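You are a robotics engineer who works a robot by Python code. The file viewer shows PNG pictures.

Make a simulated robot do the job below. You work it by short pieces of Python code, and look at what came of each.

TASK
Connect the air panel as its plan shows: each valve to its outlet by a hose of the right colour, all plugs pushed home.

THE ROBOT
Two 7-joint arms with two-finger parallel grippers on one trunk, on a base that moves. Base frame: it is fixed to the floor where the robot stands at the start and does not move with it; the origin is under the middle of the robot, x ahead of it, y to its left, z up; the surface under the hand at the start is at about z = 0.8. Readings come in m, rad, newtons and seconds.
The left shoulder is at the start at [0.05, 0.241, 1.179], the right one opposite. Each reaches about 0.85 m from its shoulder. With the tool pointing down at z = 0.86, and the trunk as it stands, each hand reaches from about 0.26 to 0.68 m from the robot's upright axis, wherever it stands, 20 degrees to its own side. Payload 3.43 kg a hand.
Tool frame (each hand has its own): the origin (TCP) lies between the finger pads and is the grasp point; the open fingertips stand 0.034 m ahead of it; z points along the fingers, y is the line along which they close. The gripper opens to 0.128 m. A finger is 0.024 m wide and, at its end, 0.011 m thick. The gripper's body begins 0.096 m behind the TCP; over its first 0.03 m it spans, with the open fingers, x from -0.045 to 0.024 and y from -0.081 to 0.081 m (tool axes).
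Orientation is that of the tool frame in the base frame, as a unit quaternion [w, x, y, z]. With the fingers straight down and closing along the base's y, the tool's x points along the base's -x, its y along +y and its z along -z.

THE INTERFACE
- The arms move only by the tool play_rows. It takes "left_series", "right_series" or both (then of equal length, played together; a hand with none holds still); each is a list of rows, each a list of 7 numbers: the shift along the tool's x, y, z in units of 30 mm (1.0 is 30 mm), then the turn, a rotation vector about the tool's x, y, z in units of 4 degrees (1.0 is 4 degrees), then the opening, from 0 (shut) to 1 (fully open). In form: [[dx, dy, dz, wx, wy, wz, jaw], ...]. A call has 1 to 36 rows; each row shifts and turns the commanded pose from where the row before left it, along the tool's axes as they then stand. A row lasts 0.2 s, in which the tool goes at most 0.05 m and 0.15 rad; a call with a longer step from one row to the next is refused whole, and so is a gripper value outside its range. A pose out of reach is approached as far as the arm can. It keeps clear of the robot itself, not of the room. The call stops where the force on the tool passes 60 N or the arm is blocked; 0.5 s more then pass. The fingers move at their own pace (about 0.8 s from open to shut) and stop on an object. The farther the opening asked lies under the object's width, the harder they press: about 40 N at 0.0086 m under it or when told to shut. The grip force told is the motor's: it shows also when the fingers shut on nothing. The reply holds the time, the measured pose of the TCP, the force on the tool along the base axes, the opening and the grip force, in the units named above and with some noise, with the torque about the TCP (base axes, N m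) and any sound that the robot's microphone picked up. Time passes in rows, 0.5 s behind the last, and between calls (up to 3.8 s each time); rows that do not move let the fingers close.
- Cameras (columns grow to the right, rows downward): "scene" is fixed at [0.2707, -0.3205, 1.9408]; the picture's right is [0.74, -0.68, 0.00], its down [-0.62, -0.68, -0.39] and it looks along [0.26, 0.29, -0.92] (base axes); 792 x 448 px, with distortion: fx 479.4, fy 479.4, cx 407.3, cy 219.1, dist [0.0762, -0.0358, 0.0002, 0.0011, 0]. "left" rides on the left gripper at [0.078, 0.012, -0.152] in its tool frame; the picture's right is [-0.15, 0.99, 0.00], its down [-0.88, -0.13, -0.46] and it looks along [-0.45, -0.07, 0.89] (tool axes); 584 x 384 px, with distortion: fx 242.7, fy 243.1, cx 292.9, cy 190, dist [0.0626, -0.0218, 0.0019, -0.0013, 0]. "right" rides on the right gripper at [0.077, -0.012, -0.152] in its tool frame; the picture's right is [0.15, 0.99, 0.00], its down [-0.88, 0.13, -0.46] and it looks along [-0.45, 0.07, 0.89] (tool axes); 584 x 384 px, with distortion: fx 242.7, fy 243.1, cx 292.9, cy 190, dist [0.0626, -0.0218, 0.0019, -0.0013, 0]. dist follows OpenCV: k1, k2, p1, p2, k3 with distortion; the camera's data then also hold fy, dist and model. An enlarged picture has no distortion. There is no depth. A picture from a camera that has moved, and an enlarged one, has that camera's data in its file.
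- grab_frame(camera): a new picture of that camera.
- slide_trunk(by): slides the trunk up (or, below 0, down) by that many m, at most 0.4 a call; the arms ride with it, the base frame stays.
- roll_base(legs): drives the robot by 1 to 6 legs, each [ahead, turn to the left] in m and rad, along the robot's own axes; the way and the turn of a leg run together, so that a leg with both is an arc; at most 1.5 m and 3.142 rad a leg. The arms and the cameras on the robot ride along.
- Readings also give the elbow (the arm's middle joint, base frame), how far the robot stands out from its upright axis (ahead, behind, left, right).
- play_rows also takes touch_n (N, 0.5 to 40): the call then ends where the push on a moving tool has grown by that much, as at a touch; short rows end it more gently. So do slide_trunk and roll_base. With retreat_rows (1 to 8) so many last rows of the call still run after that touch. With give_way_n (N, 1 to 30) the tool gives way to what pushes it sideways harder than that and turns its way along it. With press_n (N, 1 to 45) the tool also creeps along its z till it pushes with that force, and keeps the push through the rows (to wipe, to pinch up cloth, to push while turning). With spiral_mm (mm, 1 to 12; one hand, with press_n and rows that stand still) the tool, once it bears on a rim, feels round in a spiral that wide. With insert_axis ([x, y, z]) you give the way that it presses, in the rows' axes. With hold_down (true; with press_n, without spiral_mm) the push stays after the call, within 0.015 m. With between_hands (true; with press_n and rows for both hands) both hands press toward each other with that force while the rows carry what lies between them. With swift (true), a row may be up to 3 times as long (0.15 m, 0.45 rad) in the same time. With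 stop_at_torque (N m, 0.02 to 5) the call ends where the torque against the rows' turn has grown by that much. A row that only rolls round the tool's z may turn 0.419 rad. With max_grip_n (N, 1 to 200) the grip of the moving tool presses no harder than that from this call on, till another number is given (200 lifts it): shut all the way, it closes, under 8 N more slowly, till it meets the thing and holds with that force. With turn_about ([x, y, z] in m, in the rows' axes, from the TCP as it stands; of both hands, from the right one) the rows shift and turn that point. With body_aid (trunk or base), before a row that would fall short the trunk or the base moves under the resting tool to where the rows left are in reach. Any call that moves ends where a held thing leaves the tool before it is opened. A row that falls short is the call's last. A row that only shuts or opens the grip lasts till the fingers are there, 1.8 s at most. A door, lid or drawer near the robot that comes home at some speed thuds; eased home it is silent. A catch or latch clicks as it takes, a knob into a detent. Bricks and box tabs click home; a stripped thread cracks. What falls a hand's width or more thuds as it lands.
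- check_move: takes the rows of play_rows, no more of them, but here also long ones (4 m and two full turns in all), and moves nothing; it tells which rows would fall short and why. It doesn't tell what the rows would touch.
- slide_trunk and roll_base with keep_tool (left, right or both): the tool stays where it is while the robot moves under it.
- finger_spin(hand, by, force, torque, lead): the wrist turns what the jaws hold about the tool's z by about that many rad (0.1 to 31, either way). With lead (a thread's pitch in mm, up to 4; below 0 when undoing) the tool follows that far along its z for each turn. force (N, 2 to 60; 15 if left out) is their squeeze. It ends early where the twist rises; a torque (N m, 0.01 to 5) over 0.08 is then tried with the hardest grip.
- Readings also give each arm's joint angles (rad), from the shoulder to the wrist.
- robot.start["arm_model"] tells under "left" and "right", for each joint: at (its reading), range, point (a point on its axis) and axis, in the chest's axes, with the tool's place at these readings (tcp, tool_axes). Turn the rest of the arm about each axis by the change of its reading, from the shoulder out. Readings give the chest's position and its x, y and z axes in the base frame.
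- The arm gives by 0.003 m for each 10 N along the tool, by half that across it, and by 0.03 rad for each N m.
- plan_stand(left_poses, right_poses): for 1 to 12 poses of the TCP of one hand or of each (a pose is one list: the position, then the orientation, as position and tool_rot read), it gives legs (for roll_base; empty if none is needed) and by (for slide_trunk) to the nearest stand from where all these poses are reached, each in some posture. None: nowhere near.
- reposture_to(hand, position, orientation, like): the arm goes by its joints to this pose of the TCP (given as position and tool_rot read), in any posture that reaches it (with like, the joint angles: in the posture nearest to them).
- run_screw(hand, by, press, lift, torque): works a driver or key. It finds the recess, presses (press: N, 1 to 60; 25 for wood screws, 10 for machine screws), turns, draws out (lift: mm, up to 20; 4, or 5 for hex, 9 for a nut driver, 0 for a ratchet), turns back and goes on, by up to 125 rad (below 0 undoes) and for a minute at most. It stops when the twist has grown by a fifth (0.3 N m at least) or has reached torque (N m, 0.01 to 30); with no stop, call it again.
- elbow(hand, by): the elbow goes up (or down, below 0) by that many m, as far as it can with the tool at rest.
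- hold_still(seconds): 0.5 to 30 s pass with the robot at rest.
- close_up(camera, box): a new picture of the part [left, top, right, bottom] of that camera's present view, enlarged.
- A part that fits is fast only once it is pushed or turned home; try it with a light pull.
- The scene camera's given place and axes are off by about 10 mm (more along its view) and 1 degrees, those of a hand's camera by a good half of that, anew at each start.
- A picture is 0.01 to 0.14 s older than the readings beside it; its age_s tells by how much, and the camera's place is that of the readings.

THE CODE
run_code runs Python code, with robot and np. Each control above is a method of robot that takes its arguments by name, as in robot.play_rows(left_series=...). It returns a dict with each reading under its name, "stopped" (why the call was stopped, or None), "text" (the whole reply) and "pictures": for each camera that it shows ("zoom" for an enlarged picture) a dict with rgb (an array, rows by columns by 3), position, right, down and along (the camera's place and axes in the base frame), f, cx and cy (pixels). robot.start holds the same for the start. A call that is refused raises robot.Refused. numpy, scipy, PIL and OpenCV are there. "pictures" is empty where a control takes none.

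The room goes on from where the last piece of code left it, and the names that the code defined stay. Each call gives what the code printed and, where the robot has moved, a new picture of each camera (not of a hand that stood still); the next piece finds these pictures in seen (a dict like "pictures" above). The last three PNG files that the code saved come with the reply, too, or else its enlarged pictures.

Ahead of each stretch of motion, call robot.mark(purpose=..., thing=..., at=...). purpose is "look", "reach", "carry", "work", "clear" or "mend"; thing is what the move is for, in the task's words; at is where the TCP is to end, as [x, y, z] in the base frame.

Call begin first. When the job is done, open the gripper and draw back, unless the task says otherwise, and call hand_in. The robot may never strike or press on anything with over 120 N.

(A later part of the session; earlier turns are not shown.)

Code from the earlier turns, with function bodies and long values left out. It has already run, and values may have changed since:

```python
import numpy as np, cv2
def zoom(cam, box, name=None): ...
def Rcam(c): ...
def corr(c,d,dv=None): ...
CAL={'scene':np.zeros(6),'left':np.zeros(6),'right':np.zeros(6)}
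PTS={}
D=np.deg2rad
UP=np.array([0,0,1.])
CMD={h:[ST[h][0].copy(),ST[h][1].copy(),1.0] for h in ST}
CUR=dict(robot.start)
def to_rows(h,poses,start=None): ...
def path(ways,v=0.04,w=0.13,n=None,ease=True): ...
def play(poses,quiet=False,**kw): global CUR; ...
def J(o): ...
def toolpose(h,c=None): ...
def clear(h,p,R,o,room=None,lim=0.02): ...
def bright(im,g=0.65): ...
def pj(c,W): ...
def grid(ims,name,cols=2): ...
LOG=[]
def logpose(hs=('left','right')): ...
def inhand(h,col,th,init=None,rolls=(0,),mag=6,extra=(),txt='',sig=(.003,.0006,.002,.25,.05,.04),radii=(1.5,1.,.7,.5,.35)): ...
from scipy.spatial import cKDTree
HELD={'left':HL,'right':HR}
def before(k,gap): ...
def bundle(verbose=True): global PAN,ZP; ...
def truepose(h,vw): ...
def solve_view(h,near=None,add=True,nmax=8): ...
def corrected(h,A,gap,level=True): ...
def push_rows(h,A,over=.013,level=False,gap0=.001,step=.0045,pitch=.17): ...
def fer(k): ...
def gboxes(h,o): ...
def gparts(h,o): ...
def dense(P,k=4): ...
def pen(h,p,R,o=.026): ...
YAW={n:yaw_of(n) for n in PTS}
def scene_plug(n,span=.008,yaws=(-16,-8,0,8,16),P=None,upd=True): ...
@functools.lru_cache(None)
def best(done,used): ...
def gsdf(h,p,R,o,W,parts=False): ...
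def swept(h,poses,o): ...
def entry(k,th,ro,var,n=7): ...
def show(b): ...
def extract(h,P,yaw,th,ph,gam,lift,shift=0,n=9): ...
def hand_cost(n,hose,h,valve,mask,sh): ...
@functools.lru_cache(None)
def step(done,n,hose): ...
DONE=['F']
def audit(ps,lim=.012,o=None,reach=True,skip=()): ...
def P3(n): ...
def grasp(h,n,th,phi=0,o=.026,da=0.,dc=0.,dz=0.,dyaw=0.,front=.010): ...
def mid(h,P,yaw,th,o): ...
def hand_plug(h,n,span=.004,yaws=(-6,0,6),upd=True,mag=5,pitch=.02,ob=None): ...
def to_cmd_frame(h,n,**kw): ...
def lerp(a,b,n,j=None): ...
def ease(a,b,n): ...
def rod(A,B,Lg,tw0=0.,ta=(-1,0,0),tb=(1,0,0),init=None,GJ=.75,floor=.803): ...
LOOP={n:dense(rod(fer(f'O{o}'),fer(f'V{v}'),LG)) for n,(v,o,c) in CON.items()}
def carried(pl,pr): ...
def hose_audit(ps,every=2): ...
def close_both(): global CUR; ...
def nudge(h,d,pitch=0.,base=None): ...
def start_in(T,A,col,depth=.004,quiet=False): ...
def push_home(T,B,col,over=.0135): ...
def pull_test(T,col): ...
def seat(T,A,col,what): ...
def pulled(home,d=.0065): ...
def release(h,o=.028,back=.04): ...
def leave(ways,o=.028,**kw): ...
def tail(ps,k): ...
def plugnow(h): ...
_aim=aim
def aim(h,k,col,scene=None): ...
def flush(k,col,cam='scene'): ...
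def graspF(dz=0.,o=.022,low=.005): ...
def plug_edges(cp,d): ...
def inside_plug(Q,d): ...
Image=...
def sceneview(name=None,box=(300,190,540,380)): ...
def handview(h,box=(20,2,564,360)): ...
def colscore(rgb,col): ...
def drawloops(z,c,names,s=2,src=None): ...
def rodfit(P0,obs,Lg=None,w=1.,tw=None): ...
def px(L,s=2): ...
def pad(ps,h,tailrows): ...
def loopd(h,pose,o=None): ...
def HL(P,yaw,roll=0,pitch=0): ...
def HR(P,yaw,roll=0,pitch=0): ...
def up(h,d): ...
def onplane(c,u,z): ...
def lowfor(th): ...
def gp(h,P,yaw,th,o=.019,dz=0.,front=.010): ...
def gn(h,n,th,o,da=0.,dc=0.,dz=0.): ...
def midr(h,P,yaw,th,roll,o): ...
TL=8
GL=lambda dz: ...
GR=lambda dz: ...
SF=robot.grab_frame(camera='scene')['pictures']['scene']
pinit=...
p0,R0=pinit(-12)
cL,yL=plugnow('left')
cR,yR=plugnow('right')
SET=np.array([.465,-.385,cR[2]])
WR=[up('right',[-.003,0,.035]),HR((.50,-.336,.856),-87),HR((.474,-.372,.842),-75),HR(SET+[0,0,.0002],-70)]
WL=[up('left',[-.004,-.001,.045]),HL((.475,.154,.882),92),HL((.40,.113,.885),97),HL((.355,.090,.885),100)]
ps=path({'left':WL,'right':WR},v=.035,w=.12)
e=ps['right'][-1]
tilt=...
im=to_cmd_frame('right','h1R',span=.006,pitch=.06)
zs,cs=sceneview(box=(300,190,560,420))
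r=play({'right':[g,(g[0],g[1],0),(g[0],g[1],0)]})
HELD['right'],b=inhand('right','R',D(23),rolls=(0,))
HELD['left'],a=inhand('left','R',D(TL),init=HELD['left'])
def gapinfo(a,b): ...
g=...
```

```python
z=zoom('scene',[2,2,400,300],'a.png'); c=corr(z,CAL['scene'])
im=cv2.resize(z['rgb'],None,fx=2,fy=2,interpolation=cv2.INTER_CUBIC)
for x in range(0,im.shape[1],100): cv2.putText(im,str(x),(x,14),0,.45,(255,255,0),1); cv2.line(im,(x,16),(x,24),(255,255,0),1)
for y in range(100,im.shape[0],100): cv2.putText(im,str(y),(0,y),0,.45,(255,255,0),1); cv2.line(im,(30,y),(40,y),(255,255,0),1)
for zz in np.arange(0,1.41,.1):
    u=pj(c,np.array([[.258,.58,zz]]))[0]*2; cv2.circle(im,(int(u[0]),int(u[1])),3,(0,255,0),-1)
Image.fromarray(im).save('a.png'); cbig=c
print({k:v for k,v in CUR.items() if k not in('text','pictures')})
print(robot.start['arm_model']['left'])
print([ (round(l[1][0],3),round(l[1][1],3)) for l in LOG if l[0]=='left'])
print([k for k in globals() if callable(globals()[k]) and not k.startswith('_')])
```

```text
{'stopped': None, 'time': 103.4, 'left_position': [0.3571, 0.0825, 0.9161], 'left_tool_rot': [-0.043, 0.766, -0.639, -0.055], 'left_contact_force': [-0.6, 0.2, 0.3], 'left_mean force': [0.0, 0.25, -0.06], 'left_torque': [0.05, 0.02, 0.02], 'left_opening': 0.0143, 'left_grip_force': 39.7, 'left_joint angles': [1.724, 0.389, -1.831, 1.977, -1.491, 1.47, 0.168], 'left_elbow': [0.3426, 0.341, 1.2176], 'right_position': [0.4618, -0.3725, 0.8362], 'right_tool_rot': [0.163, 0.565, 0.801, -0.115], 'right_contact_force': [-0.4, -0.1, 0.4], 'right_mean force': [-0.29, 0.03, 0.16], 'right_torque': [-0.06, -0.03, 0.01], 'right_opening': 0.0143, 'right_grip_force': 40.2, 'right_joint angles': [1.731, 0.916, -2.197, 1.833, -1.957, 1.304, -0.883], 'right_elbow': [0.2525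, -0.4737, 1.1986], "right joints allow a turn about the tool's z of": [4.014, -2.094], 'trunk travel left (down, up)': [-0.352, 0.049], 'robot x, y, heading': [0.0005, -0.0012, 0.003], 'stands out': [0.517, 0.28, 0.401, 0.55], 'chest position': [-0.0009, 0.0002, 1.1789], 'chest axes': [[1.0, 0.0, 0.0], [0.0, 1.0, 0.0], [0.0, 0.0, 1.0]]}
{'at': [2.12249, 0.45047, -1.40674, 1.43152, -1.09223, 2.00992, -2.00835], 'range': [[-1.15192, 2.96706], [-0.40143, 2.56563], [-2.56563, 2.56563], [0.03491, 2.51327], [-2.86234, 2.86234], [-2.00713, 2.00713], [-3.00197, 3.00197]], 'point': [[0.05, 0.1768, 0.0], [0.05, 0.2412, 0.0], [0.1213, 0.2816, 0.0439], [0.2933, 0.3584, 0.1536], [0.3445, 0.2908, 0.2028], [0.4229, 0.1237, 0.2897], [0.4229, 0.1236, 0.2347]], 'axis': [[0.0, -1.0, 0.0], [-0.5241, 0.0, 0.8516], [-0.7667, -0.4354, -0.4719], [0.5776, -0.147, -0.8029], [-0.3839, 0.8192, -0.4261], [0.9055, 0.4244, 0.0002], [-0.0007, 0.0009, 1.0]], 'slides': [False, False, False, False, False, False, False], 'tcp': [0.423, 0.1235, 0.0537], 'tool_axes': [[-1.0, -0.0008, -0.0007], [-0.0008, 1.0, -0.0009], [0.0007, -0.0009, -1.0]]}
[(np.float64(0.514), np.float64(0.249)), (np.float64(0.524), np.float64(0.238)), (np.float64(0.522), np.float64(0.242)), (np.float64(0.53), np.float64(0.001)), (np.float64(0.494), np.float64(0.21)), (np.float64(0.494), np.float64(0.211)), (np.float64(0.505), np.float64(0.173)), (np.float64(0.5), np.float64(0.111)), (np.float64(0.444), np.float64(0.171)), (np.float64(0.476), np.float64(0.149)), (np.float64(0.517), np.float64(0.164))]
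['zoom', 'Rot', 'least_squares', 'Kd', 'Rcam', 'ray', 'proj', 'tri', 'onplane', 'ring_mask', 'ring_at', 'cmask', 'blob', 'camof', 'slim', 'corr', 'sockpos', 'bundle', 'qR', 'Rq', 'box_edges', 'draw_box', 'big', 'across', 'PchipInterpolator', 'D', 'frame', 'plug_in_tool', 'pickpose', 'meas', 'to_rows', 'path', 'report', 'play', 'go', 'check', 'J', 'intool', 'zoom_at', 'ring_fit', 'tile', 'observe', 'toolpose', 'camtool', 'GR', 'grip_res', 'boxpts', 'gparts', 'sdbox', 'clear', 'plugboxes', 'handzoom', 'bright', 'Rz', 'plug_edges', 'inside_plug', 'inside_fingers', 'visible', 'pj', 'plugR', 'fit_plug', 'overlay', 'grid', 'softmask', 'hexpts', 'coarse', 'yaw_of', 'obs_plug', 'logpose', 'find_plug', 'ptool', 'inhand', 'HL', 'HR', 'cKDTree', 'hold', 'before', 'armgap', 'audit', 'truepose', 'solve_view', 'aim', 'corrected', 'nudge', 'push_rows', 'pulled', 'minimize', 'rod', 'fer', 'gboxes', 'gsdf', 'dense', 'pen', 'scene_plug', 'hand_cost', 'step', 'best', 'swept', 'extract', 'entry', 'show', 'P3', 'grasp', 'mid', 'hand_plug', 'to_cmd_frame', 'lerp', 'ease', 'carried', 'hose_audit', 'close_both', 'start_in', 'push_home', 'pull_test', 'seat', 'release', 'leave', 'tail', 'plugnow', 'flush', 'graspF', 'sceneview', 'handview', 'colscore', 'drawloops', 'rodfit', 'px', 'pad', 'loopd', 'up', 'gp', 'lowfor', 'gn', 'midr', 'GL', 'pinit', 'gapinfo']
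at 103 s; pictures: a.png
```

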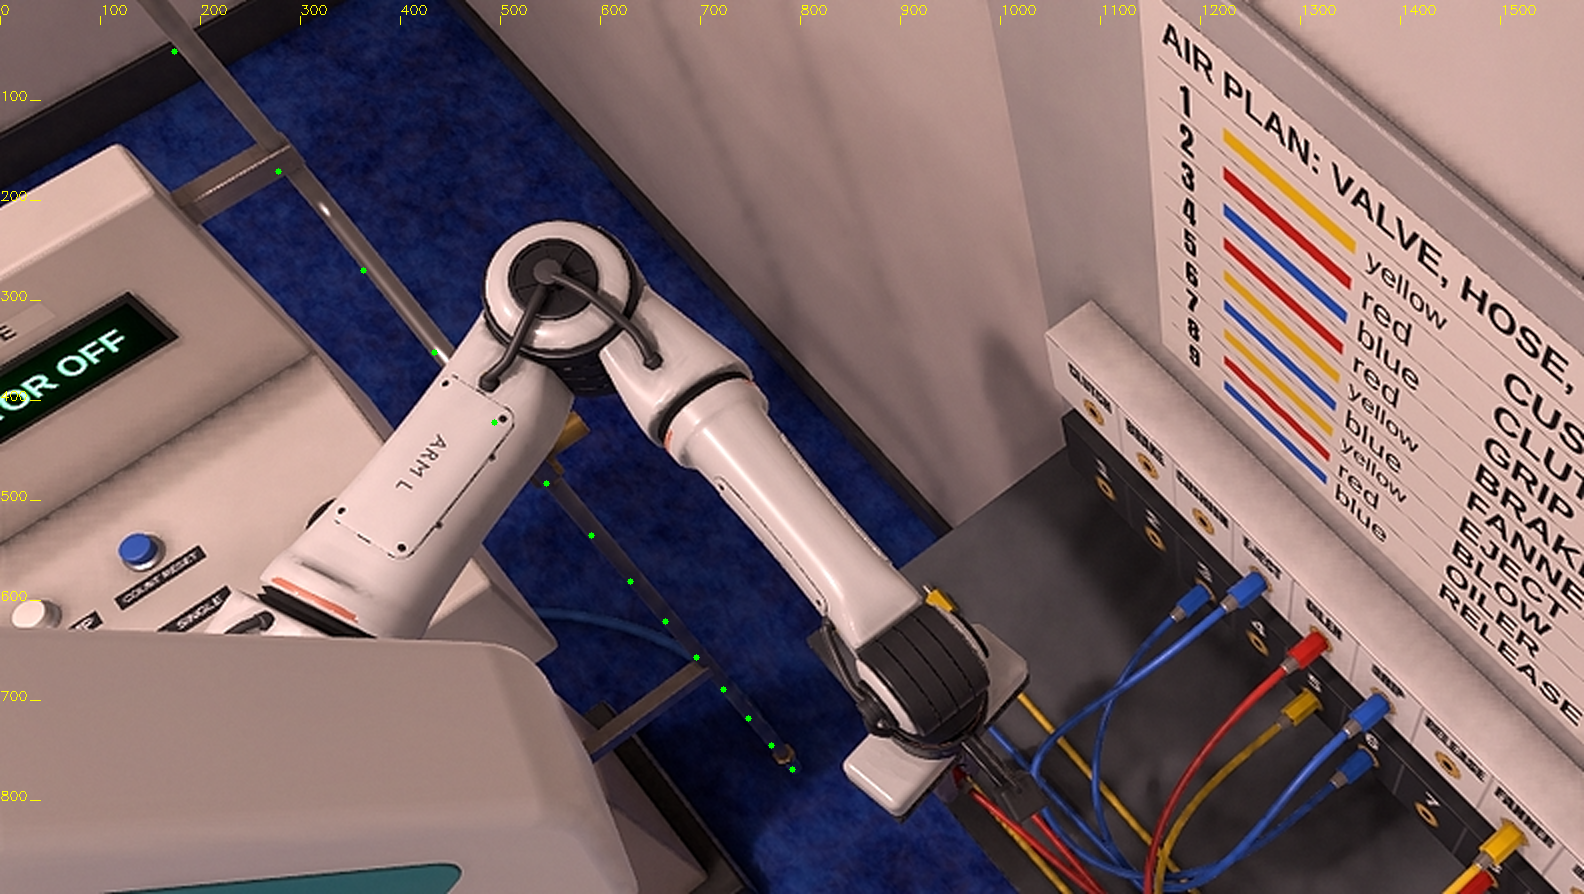

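```python
zl,cl=handview('left',(280,110,560,290))
im=cv2.resize(bright(zl['rgb']) if False else (255*(zl['rgb']/255.)**.6).astype(np.uint8),None,fx=2.5,fy=2.5,interpolation=cv2.INTER_CUBIC)
def rayof(c,u): d=np.r_[(np.array(u,float)-[c['cx'],c['cy']])/c['f'],1]@Rcam(c).T; return d
for nm,u in(('tip',(795,772)),('nut',(785,757)),('lowbracket',(703,668)),('plinth',(730,835))):
    for zz in np.arange(0,.8,.1):
        P=onplane(cbig,px(u),zz); v=pj(cl,P[None])[0]*2.5
        cv2.circle(im,(int(v[0]),int(v[1])),3,(0,255,0) if nm=='tip' else (255,255,0) if nm=='nut' else (0,255,255) if nm=='lowbracket' else (255,0,255),-1)
        if nm in('tip','lowbracket'): cv2.putText(im,f'{zz:.1f}',(int(v[0])+4,int(v[1])-4),0,.5,(255,255,255),1)
Image.fromarray(im).save('a.png')
print([onplane(cbig,px((795,772)),zz).round(3) for zz in(0,.1,.2,.3,.4)])
```

```text
[array([0.259, 0.575, 0.   ]), array([0.26 , 0.529, 0.1  ]), array([0.261, 0.483, 0.2  ]), array([0.262, 0.437, 0.3  ]), array([0.263, 0.391, 0.4  ])]
at 103 s; pictures: a.png
```

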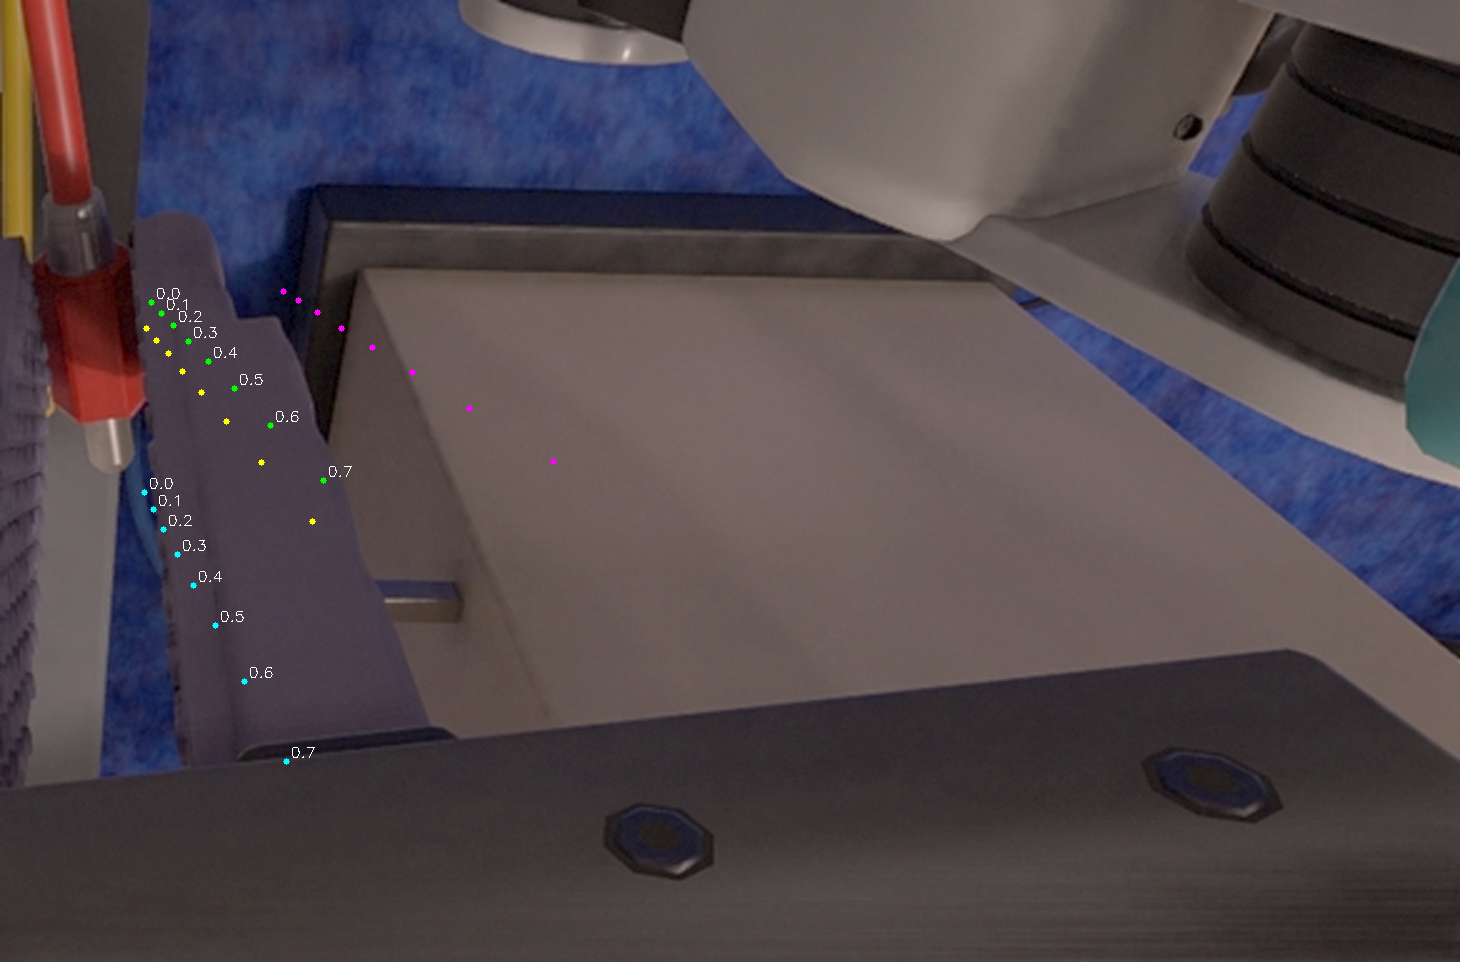

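```python
PIPE=np.array([.262,.538])
def elb(pose):
    S=np.array([.05,.2412,CUR['chest position'][2]]); W=pose[0]-.236*pose[1][:,2]; d=np.linalg.norm(W-S); u=(W-S)/d; a=(.3107**2-.3007**2+d*d)/(2*d); r=np.sqrt(max(.3107**2-a*a,0))
    e1=np.cross(UP,u); e1/=np.linalg.norm(e1); e2=np.cross(u,e1); t=np.linspace(-1.5,1.5,61)[:,None]; E=S+a*u+r*(np.cos(t)*e1+np.sin(t)*e2)
    return round((np.linalg.norm(E[:,:2]-PIPE,axis=1).min()-.064)*1e3)
RR=-24
WL=[HL((.36,.10,.915),92),HL((.385,.135,.975),64),HL((.435,.185,1.055),30),HL((.48,.215,1.09),10),HL((.505,.225,1.10),3),HL((.515,.227,1.10),0),HL((.52,.227,1.10),0),HL((.522,.225,1.098),0),HL((.524,.222,1.095),0)]
WR=[HR((.445,-.372,.855),-62),HR((.39,-.305,.935),-38),HR((.365,-.18,1.015),-16),HR((.375,-.04,1.04),-4,-6),HR((.41,.052,1.01),0,-16),HR((.455,.052,.957),0,RR),HR((.505,.02,.935),0,RR),HR((.54,.003,.927),0,RR),HR(before('V4',.009),0,RR)]
ps=path({'left':WL,'right':WR},v=.04,w=.13); audit(ps)
for i in range(len(ps['left'])): print(i,'elbow',elb(ps['left'][i]),gapinfo(ps['left'][i],ps['right'][i])[0],loopd('left',ps['left'][i]),loopd('right',ps['right'][i]))
hose_audit(ps,2)
```

```text
left 22 rows; room {} loops {}
right 22 rows; room {} loops {'F': (7, 'f3', 20)}
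hand gap 0.039 at 21
every row is in reach
0 elbow 138 (193, 'cam', 'wrist') {} {'E': {'cam': 20}}
1 elbow 131 (189, 'cam', 'wrist') {} {'E': {'body': 25}}
2 elbow 121 (188, 'cam', 'wrist') {} {'E': {'body': 27}}
3 elbow 110 (191, 'cam', 'wrist') {} {}
4 elbow 98 (196, 'cam', 'wrist') {} {}
5 elbow 86 (201, 'cam', 'wrist') {} {}
6 elbow 73 (207, 'cam', 'wrist') {} {}
7 elbow 61 (215, 'cam', 'wrist') {} {}
8 elbow 50 (220, 'cam', 'wrist') {} {'E': {'f1': 29}}
9 elbow 43 (220, 'cam', 'wrist') {} {}
10 elbow 37 (213, 'cam', 'wrist') {} {}
11 elbow 34 (195, 'body', 'body') {} {}
12 elbow 32 (172, 'body', 'body') {} {}
13 elbow 32 (152, 'body', 'body') {} {}
14 elbow 34 (121, 'cam', 'wrist') {} {}
15 elbow 36 (84, 'cam', 'wrist') {} {'F': {'f1': 27}}
16 elbow 38 (65, 'cam', 'wrist') {} {'F': {'f1': 13}}
17 elbow 39 (59, 'cam', 'wrist') {} {'F': {'f1': 21, 'f3': 24}}
18 elbow 41 (66, 'cam', 'wrist') {} {'F': {'f1': 29, 'f3': 21}}
19 elbow 43 (56, 'body', 'wrist') {} {'C': {'f1': 13}, 'F': {'f3': 11}}
20 elbow 45 (47, 'body', 'wrist') {} {'C': {'f1': 29}, 'F': {'f3': 7, 'body': 17}}
21 elbow 47 (39, 'body', 'wrist') {} {'C': {'f3': 30}, 'F': {'f3': 9, 'body': 12}}
0 span 0.448 low [ 0.405 -0.223  0.821] mid [ 0.388 -0.143  0.832] minx 0.359 {'C': 0.046, 'E': 0.083, 'F': 0.063, 'H': 0.088}
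2 span 0.432 low [ 0.347 -0.188  0.863] mid [ 0.34  -0.127  0.869] minx 0.34 {'C': 0.06, 'E': 0.081, 'F': 0.048, 'H': 0.075}
4 span 0.415 low [ 0.304 -0.141  0.903] mid [ 0.305 -0.099  0.906] minx 0.303 {'C': 0.088, 'E': 0.091, 'F': 0.054, 'H': 0.09}
6 span 0.397 low [ 0.282 -0.105  0.943] mid [ 0.286 -0.064  0.946] minx 0.282 {'C': 0.119, 'E': 0.08, 'F': 0.071, 'H': 0.101}
8 span 0.376 low [ 0.267 -0.079  0.98 ] mid [ 0.275 -0.018  0.984] minx 0.267 {'C': 0.128, 'E': 0.06, 'F': 0.096, 'H': 0.106}
10 span 0.345 low [ 0.257 -0.027  1.003] mid [0.269 0.034 1.007] minx 0.257 {'C': 0.105, 'E': 0.077, 'F': 0.125, 'H': 0.099}
12 span 0.298 low [0.251 0.038 1.015] mid [0.266 0.098 1.02 ] minx 0.251 {'C': 0.113, 'E': 0.117, 'F': 0.109, 'H': 0.092}
14 span 0.244 low [0.252 0.104 1.011] mid [0.271 0.161 1.021] minx 0.252 {'C': 0.144, 'E': 0.15, 'F': 0.06, 'H': 0.114}
16 span 0.218 low [0.287 0.101 0.989] mid [0.288 0.195 1.014] minx 0.274 {'C': 0.118, 'E': 0.152, 'F': 0.037, 'H': 0.128}
18 span 0.241 low [0.37  0.064 0.944] mid [0.318 0.175 0.994] minx 0.314 {'C': 0.047, 'E': 0.112, 'F': 0.052, 'H': 0.123}
20 span 0.28 low [0.455 0.014 0.926] mid [0.364 0.128 0.978] minx 0.364 {'C': 0.028, 'E': 0.062, 'F': 0.058, 'H': 0.107}
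at 103 s; pictures: scene
```

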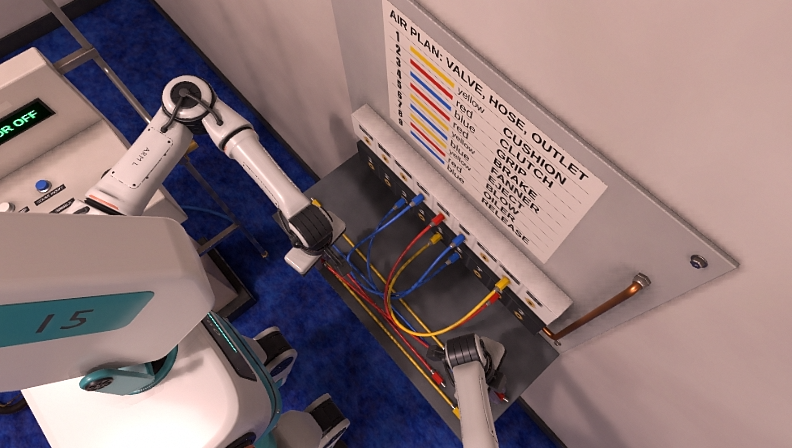

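```python
WR=[HR((.445,-.372,.858),-62),HR((.395,-.31,.945),-38),HR((.383,-.185,1.04),-16),HR((.392,-.04,1.06),-4,-6),HR((.42,.058,1.025),0,-16),HR((.46,.056,.965),0,RR),HR((.507,.022,.94),0,RR),HR((.54,.003,.928),0,RR),HR(before('V4',.009),0,RR)]
WL[2]=HL((.44,.18,1.058),30); WL[3]=HL((.49,.212,1.095),10); WL[4]=HL((.512,.226,1.105),3); WL[5]=HL((.52,.229,1.105),0); WL[6]=HL((.523,.229,1.105),0); WL[7]=HL((.524,.229,1.105),0); WL[8]=HL((.524,.229,1.105),0)
ps=path({'left':WL,'right':WR},v=.04,w=.13); audit(ps)
print(min(elb(p) for p in ps['left']),[ (i,loopd('right',p)) for i,p in enumerate(ps['right']) if loopd('right',p)])
robot.mark(purpose='carry',thing='red hose to valve 4',at=WR[-1][0].tolist())
r=play(ps); print([l for l in r['text'].split('\n') if 'heard' in l],r['left_elbow'],r['right_elbow'])
AR=aim('right','V4','R'); grid(AR['ims'],'a.png')
zs,cs=sceneview(box=(260,130,540,380)); Image.fromarray(drawloops(zs,cs,DONE,1.5)).save('b.png')
```

```text
left 22 rows; room {} loops {}
right 22 rows; room {} loops {'F': (7, 'f3', 20)}
hand gap 0.05 at 21
every row is in reach
40 [(0, {'E': {'cam': 20}}), (1, {'E': {'body': 25}}), (2, {'E': {'body': 28}}), (7, {'E': {'f1': 32}}), (16, {'F': {'f1': 22}}), (17, {'F': {'f1': 22, 'f3': 31}}), (18, {'F': {'f1': 30, 'f3': 24}}), (19, {'C': {'f1': 15}, 'F': {'f3': 13}}), (20, {'C': {'f1': 30}, 'F': {'f3': 7, 'body': 18}}), (21, {'C': {'f3': 30}, 'F': {'f3': 9, 'body': 12}})]
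t 108.3 stopped: None
  left [0.5163 0.2312 1.1342] err mm [ 0.7  2.4 -0.5] rot err deg [0.28 0.05 0.44] F [0.2, 0.2, 0.5] open 0.0143 grip 39.6 q [1.95, 0.712, -1.527, 1.511, -1.405, 1.78, -2.311]
  right [0.5394 0.0102 0.9511] err mm [ 0.6 -3.  -1.8] rot err deg [ 0.08 -0.13  0.06] F [-0.6, 0.7, 0.0] open 0.0143 grip 39.9 q [1.806, -0.175, -2.002, 1.23, -1.688, 1.506, -1.855]
  | left joints allow a turn about the tool's z of: [0.698, -5.411]
  | right joints allow a turn about the tool's z of: [4.887, -1.047]
[] [0.2806, 0.4339, 1.2739] [0.3491, -0.1677, 1.2429]
right V4 rings 4 0.36 true-cmd [ 1.1 -1.7 -2.4] | tip-socket hand [-8.4 -1.6 -2.3] both [-9.2 -1.5 -1. ] axis deg [-0.4  0.1] inl 0.88 0.91 moved in hand [-1.3  0.3  1.4]
at 108 s; pictures: scene, right, left, a.png, b.png
```

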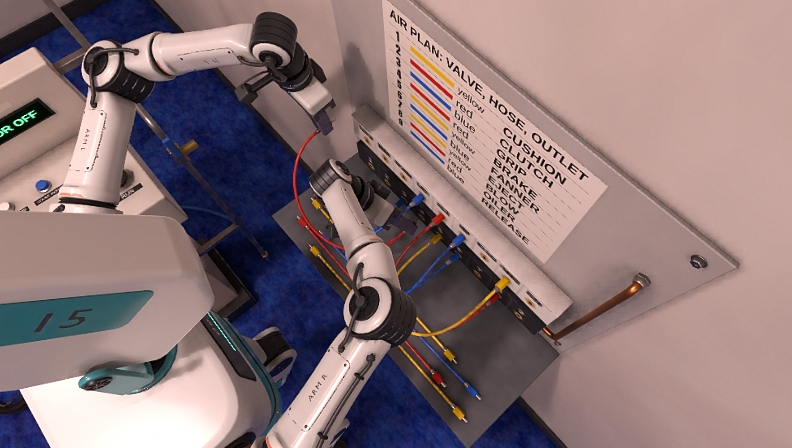

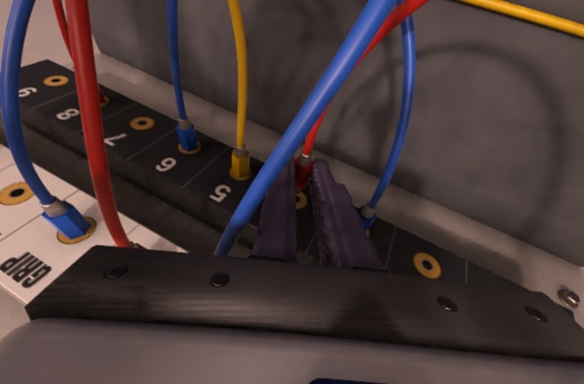

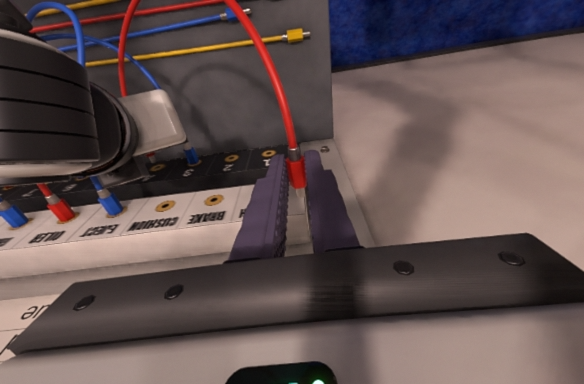

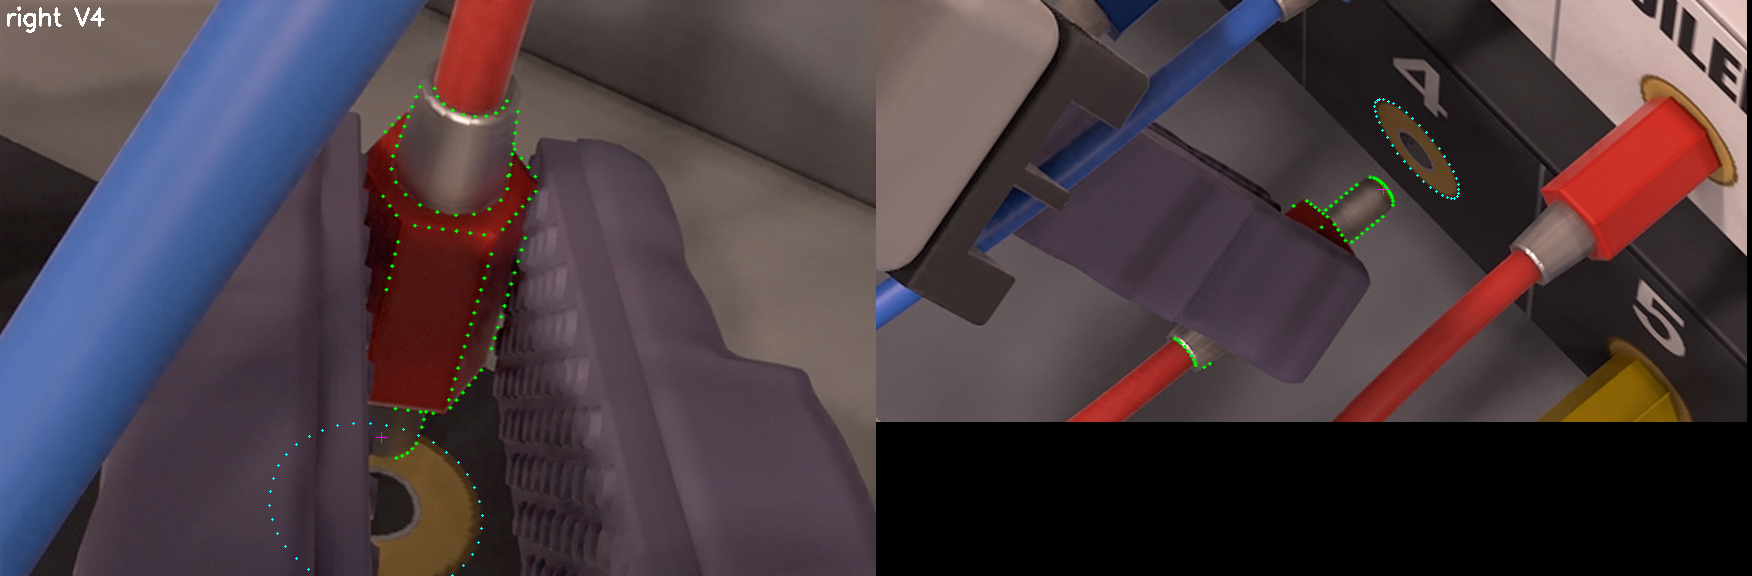

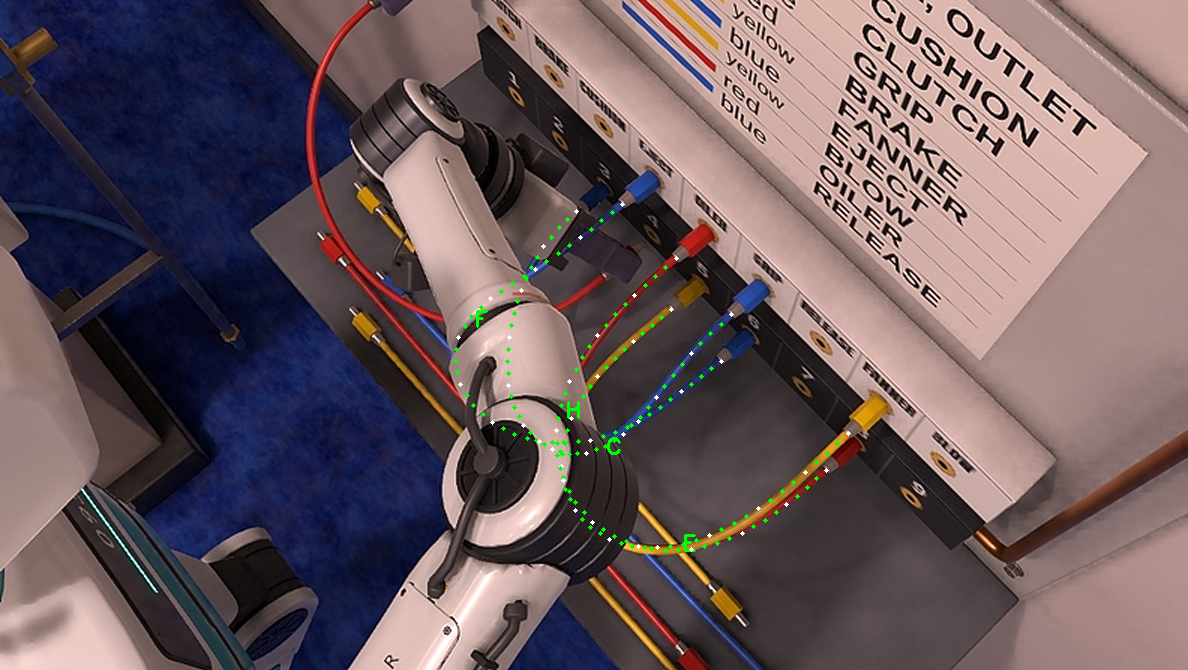

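```python
ok,B=seat({'right':'V4'},{'right':AR},'R','red hose in valve 4')
```

```text
t 109.4 stopped: None
  right [0.5518 0.0133 0.952 ] err mm [-0.2 -1.5 -1.9] rot err deg [-0.07  0.14 -0.39] F [-0.9, -3.6, 0.0] open 0.0143 grip 39.9 q [1.792, -0.195, -2.004, 1.152, -1.684, 1.504, -1.906]
  | right joints allow a turn about the tool's z of: [4.887, -1.047]
right V4 rings 3 0.21 true-cmd [-0.3 -1.7 -2.3] | tip-socket hand [ 2.8 -0.4 -1.2] both [ 2.3 -0.1  0.4] axis deg [-0.5  0.2] inl 0.88 0.84 moved in hand [-0.2  0.   0.3]
t 110.8 stopped: None
  right [0.5628 0.0144 0.9514] err mm [-12.6  -0.2  -2. ] rot err deg [-0.7   1.93 -1.16] F [-28.2, -7.0, 3.5] open 0.0143 grip 40.1 q [1.77, -0.223, -2.012, 1.065, -1.682, 1.501, -1.965]
  | right joints allow a turn about the tool's z of: [5.061, -1.047]
  | heard: snap
right V4 rings 2 0.43 true-cmd [-13.   -1.2  -1.7] | tip-socket hand [13.3 -0.2 -0.4] both [12.8 -0.1  0.2] axis deg [-0.6 -0.6] inl 0.96 0.81 moved in hand [-0.1 -0.  -0.1]
t 111.9 stopped: None
  right [0.5626 0.0115 0.951 ] err mm [ 6.3 -3.3 -2.9] rot err deg [-0.12 -0.63  0.  ] F [7.7, -1.1, -1.2] open 0.0143 grip 40.4 q [1.785, -0.201, -2.011, 1.127, -1.7, 1.492, -1.922]
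  | right joints allow a turn about the tool's z of: [5.236, -1.047]
right V4 rings 2 0.31 true-cmd [ 5.5 -2.  -2.5] | tip-socket hand [13.4 -0.2 -0.3] both [14.2 -0.4 -0.8] axis deg [0.2 0.8] inl 0.93 0.85 moved in hand [ 1.6 -0.3 -1.4]
RESULT {'right': 'V4'} snaps 1, holds
at 112 s; pictures: scene, right, a.png
```

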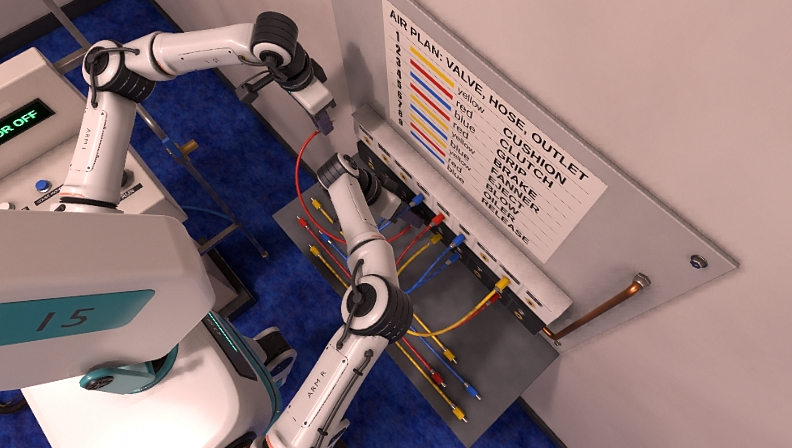

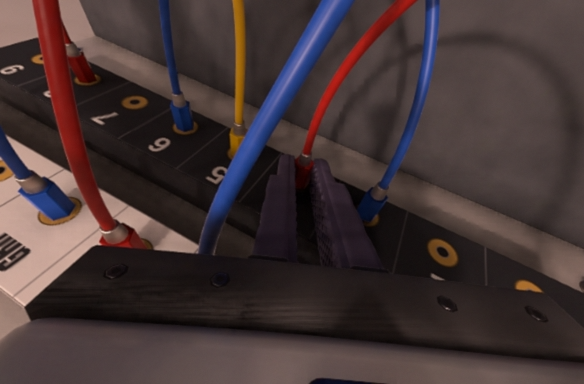

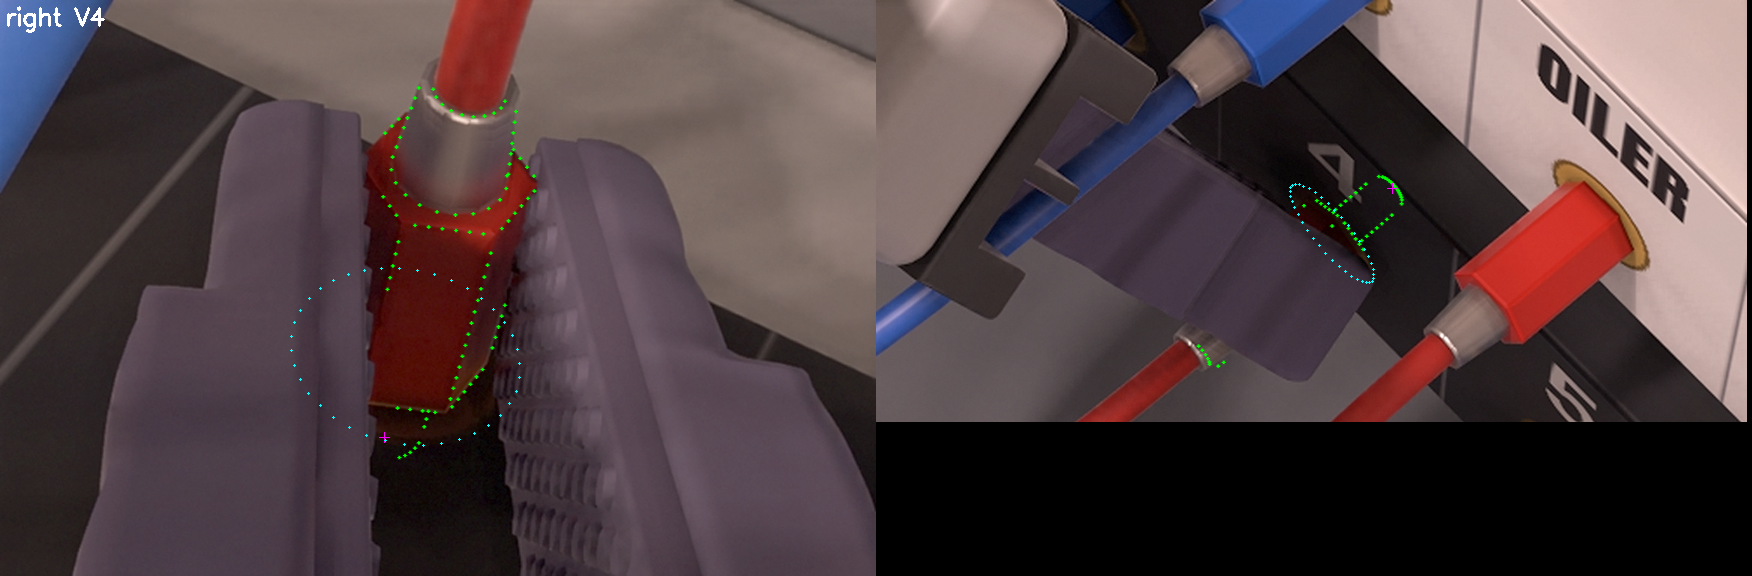

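```python
def chain(h,start,ways,**kw):
    keep=CMD[h]; CMD[h]=list(start); ps=path({h:ways},**kw)[h]; CMD[h]=keep; return ps
def merge(L,R,dl=0,dr=0):
    L=[tuple(CMD['left'])]*dl+L; R=[tuple(CMD['right'])]*dr+R; N=max(len(L),len(R))
    return {'left':L+[L[-1]]*(N-len(L)),'right':R+[R[-1]]*(N-len(R))}
G5=lambda dz,da=.043,o=.006,dc=-.003: gn('right','h5R',6,o,da=da,dc=dc,dz=dz)
R_=leave({'right':[midr('right',(.525,.045,1.0),0,20,-14,.022),midr('right',(.505,.035,1.07),-3,15,-4,.018),midr('right',(.48,-.09,1.09),-18,10,0,.012),midr('right',(.46,-.255,1.075),-50,6,0,.006),midr('right',(.448,-.315,.99),-80,6,0,.006),G5(.10),G5(.055)]},o=.023,v=.045,w=.14)['right']
L_=path({'left':[HL((.53,.17,1.075),0),HL((.542,.125,1.04),0),HL(before('O2',.009),0)]},v=.03)['left']
ps=merge(L_,R_,dl=11); print(len(R_),len(L_))
audit(tail(ps,3),reach=False); print(robot.check_move(**{h+'_series':to_rows(h,ps[h]) for h in ps})['text'])
for i in range(len(ps['left'])): print(i,gapinfo(ps['left'][i],ps['right'][i])[0],loopd('right',ps['right'][i]))
```

```text
24 6
left 21 rows; room {} loops {}
right 21 rows; room {} loops {}
hand gap 0.012 at 0
every row is in reach
0 (45, 'body', 'wrist') {'C': {'f1': 28, 'f3': 26}, 'F': {'f3': 10, 'body': 10}}
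1 (45, 'body', 'wrist') {'C': {'f1': 28, 'f3': 26}, 'F': {'f3': 10, 'body': 10}}
2 (29, 'body', 'wrist') {'C': {'f1': 28}, 'F': {'f3': 10, 'body': 30}}
3 (12, 'body', 'wrist') {'F': {'f1': 21, 'f3': 11}}
4 (16, 'body', 'wrist') {'F': {'f1': 22, 'f3': 20}}
5 (34, 'body', 'wrist') {'F': {'f1': 15}}
6 (52, 'body', 'body') {}
7 (75, 'body', 'body') {}
8 (115, 'body', 'body') {}
9 (157, 'body', 'body') {}
10 (193, 'body', 'body') {}
11 (215, 'body', 'body') {}
12 (228, 'body', 'body') {}
13 (241, 'body', 'body') {}
14 (248, 'body', 'body') {}
15 (252, 'body', 'cam') {}
16 (259, 'body', 'cam') {}
17 (263, 'body', 'cam') {}
18 (264, 'body', 'cam') {}
19 (263, 'body', 'cam') {}
20 (254, 'body', 'cam') {}
21 (246, 'body', 'cam') {'E': {'body': 21}}
22 (255, 'body', 'cam') {'E': {'body': 16, 'wrist': 20}}
23 (260, 'body', 'cam') {'E': {'body': 14, 'cam': 24, 'stalk': 29, 'wrist': 12}}
at 112 s; pictures: scene
```

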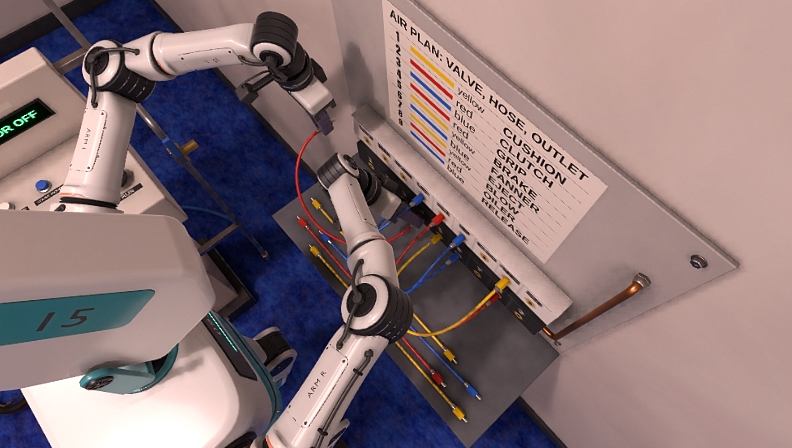

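```python
rel=release('right',.023)[0]
R_=[rel,rel]+chain('right',rel,[midr('right',(.560,.013,.956),0,23,-18,.023),midr('right',(.53,.04,1.003),0,21,-8,.021),midr('right',(.505,.032,1.072),-3,16,-1,.018),midr('right',(.48,-.09,1.09),-18,10,0,.012),midr('right',(.46,-.255,1.075),-50,6,0,.006),midr('right',(.448,-.315,.99),-80,6,0,.006),G5(.10),G5(.055)],v=.045,w=.14)
ps=merge(L_,R_,dl=10)
audit(tail(ps,2),reach=False); print(robot.check_move(**{h+'_series':to_rows(h,ps[h]) for h in ps})['text'])
G=[gapinfo(ps['left'][i],ps['right'][i])[0] for i in range(len(ps['left']))]
for i in range(9): print(i,G[i],loopd('right',ps['right'][i]))
if min(g[0] for g in G)>=25:
    robot.mark(purpose='carry',thing='red hose to BRAKE (right hand lets go and reaches for the yellow hose)',at=L_[-1][0].tolist())
    r=play(ps); print([l for l in r['text'].split('\n') if 'heard' in l])
    def aim(h,k,col,scene=None):
        if scene is None:
            tp,tR=toolpose(h); tip=tp+tR@(HELD[h][0]+HELD[h][1][:,0]*.016); v=corr(SF,CAL['scene'])['position']-tip; v/=np.linalg.norm(v)
            W=tip+np.arange(.03,.45,.005)[:,None]*v
            scene=min(gsdf(g,*toolpose(g),.015,W).min() for g in('left','right'))>.004
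        keep=HELD[h]; A=_aim(h,k,col,scene)
        if not scene:
            HELD[h]=keep; f=np.clip((np.rad2deg(np.arcsin(keep[1][2,0]))-8)/14,0,1); u=np.cross([1,0,0],A['tR'][:,1]); A['e']=A['e']+f*(np.array([-.0006,0,0])+.0007*u); print('   (hand camera only)',np.round(A['e']*1e3,1))
        return A
    AL=aim('left','O2','R'); grid(AL['ims'],'a.png')
    zs,cs=sceneview(box=(260,150,540,400)); Image.fromarray(drawloops(zs,cs,DONE+['D'],1.5)).save('b.png')
```

```text
left 21 rows; room {} loops {}
right 21 rows; room {} loops {'F': (3, 'f3', 1)}
hand gap 0.035 at 0
every row is in reach
0 (45, 'body', 'wrist') {'C': {'f1': 28, 'f3': 26}, 'F': {'f3': 10, 'body': 10}}
1 (45, 'body', 'wrist') {'C': {'f1': 28, 'f3': 26}, 'F': {'f3': 10, 'body': 10}}
2 (35, 'body', 'wrist') {'C': {'f1': 30}, 'F': {'f3': 4, 'body': 28}}
3 (34, 'body', 'wrist') {'F': {'f1': 14, 'f3': 3}}
4 (46, 'body', 'wrist') {'F': {'f1': 14, 'f3': 18}}
5 (56, 'body', 'body') {'F': {'f1': 16}}
6 (68, 'body', 'body') {}
7 (97, 'body', 'body') {}
8 (139, 'body', 'body') {}
t 117.0 stopped: None
  left [0.5477 0.1209 1.0649] err mm [ 1.   0.3 -0.4] rot err deg [-0.36  0.4  -0.18] F [-0.1, 0.4, -0.4] open 0.0143 grip 39.4 q [1.833, 0.44, -1.588, 1.395, -1.468, 1.618, -2.182]
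  right [ 0.4483 -0.2949  0.8897] err mm [ 1.7 -2.  -2.3] rot err deg [0.09 0.23 0.15] F [-0.5, -0.4, -0.6] open 0.0062 grip 0.0 q [1.749, 0.93, -1.984, 1.833, -1.602, 1.365, -0.675]
  | left joints allow a turn about the tool's z of: [0.698, -5.236]
  | right joints allow a turn about the tool's z of: [3.665, -2.269]
[]
left O2 rings 3 0.81 true-cmd [ 0.4  0.2 -0.8] | tip-socket hand [-8.2  0.  -1.3] both [-8.2  0.  -1.3] axis deg [0.2 0.4] inl 0.87 0.87 moved in hand [ 0.5 -0.1 -0.7]
   (hand camera only) [-8.2  0.  -1.3]
at 117 s; pictures: scene, right, left, a.png, b.png
```

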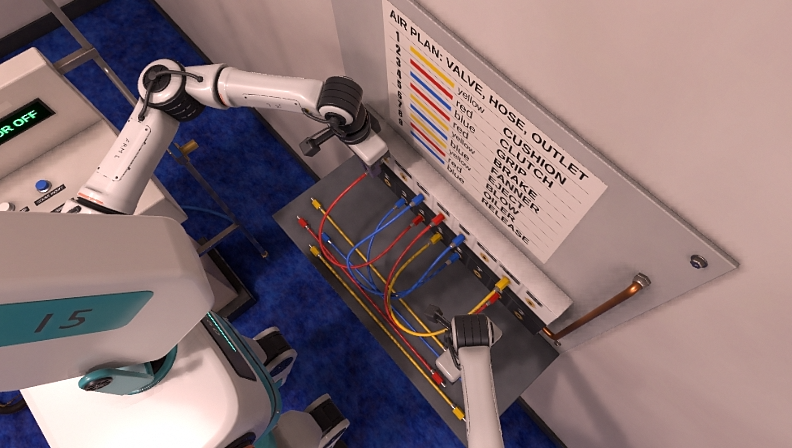

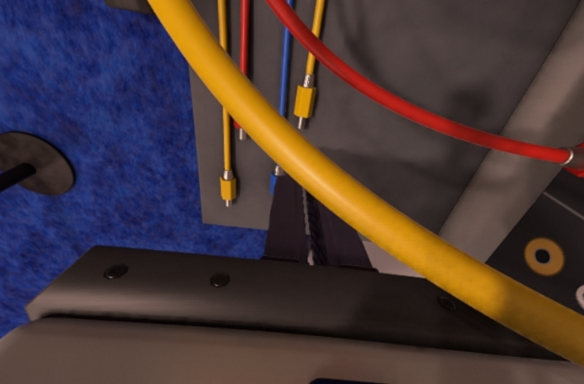

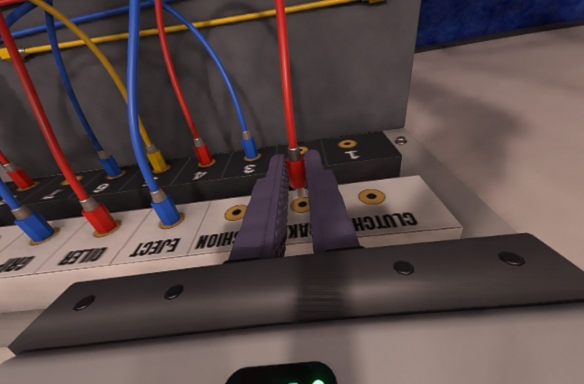

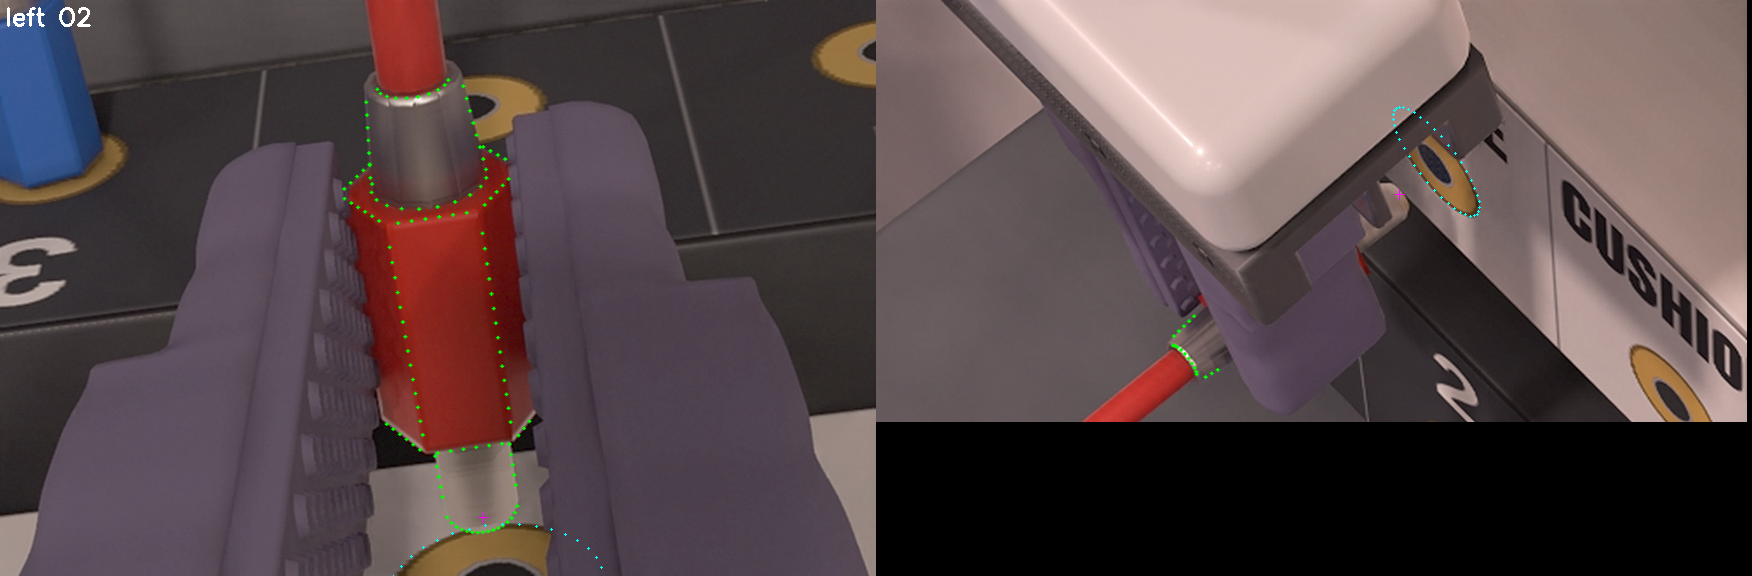

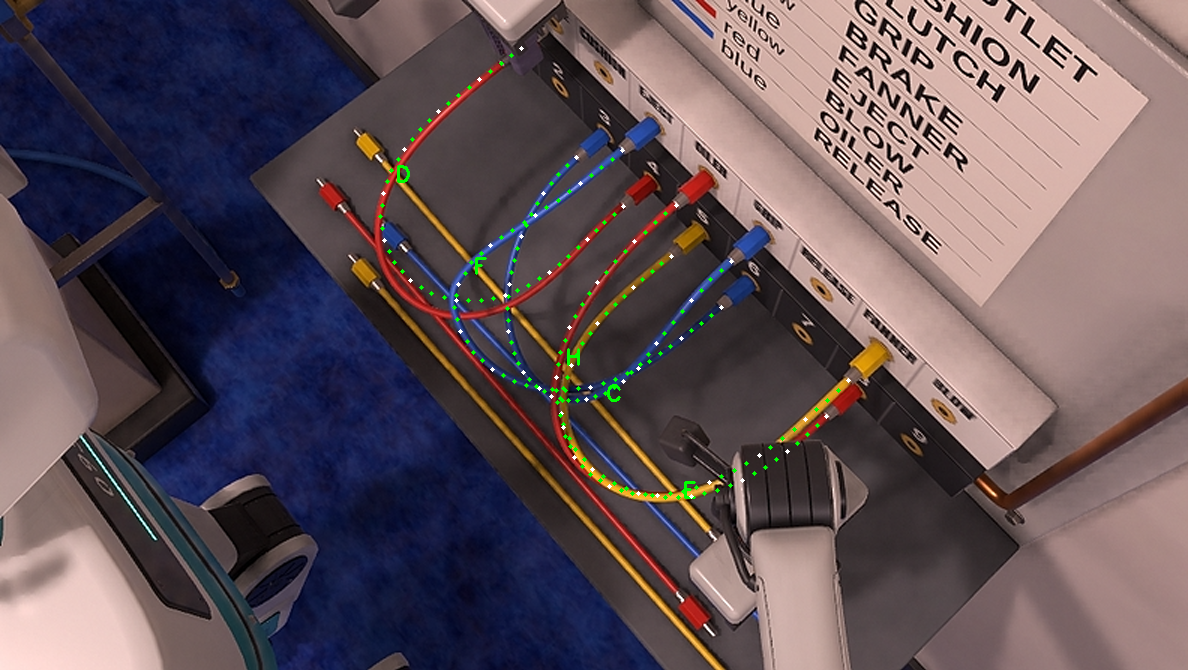

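```python
AL['e'][2]+=.0003
ok,B=seat({'left':'O2'},{'left':AL},'R','red hose in BRAKE')
zs,cs=sceneview(box=(260,150,540,400)); Image.fromarray(drawloops(zs,cs,DONE+['D'],2)).save('b.png')
```

```text
t 118.5 stopped: stopped in row 4 (left hand): the force on the tool changed by as much as was asked; the commanded pose now lies on the row's line, as far along as the tool got
  left [0.5575 0.1212 1.0669] err mm [-1.4  0.6  0.6] rot err deg [-0.36  0.4  -0.18] F [0.9, -0.1, 0.6] open 0.0143 grip 39.7 q [1.829, 0.419, -1.588, 1.339, -1.471, 1.62, -2.217]
  | left joints allow a turn about the tool's z of: [0.698, -5.236]
  | stopped in row 4 (left hand): the force on the tool changed by as much as was asked; the commanded pose now lies on the row's line, as far along as the tool got
left O2 rings 3 0.56 true-cmd [-0.1 -0.6 -0.9] | tip-socket hand [0.7 0.  0.3] both [0.7 0.  0.3] axis deg [ 0.2 -2.5] inl 0.85 0.85 moved in hand [-0.8  0.1  0.7]
   (hand camera only) [0.6 0.  0.3]
RESULT {'left': 'O2'} not entered
at 119 s; pictures: scene, left, a.png, b.png
```

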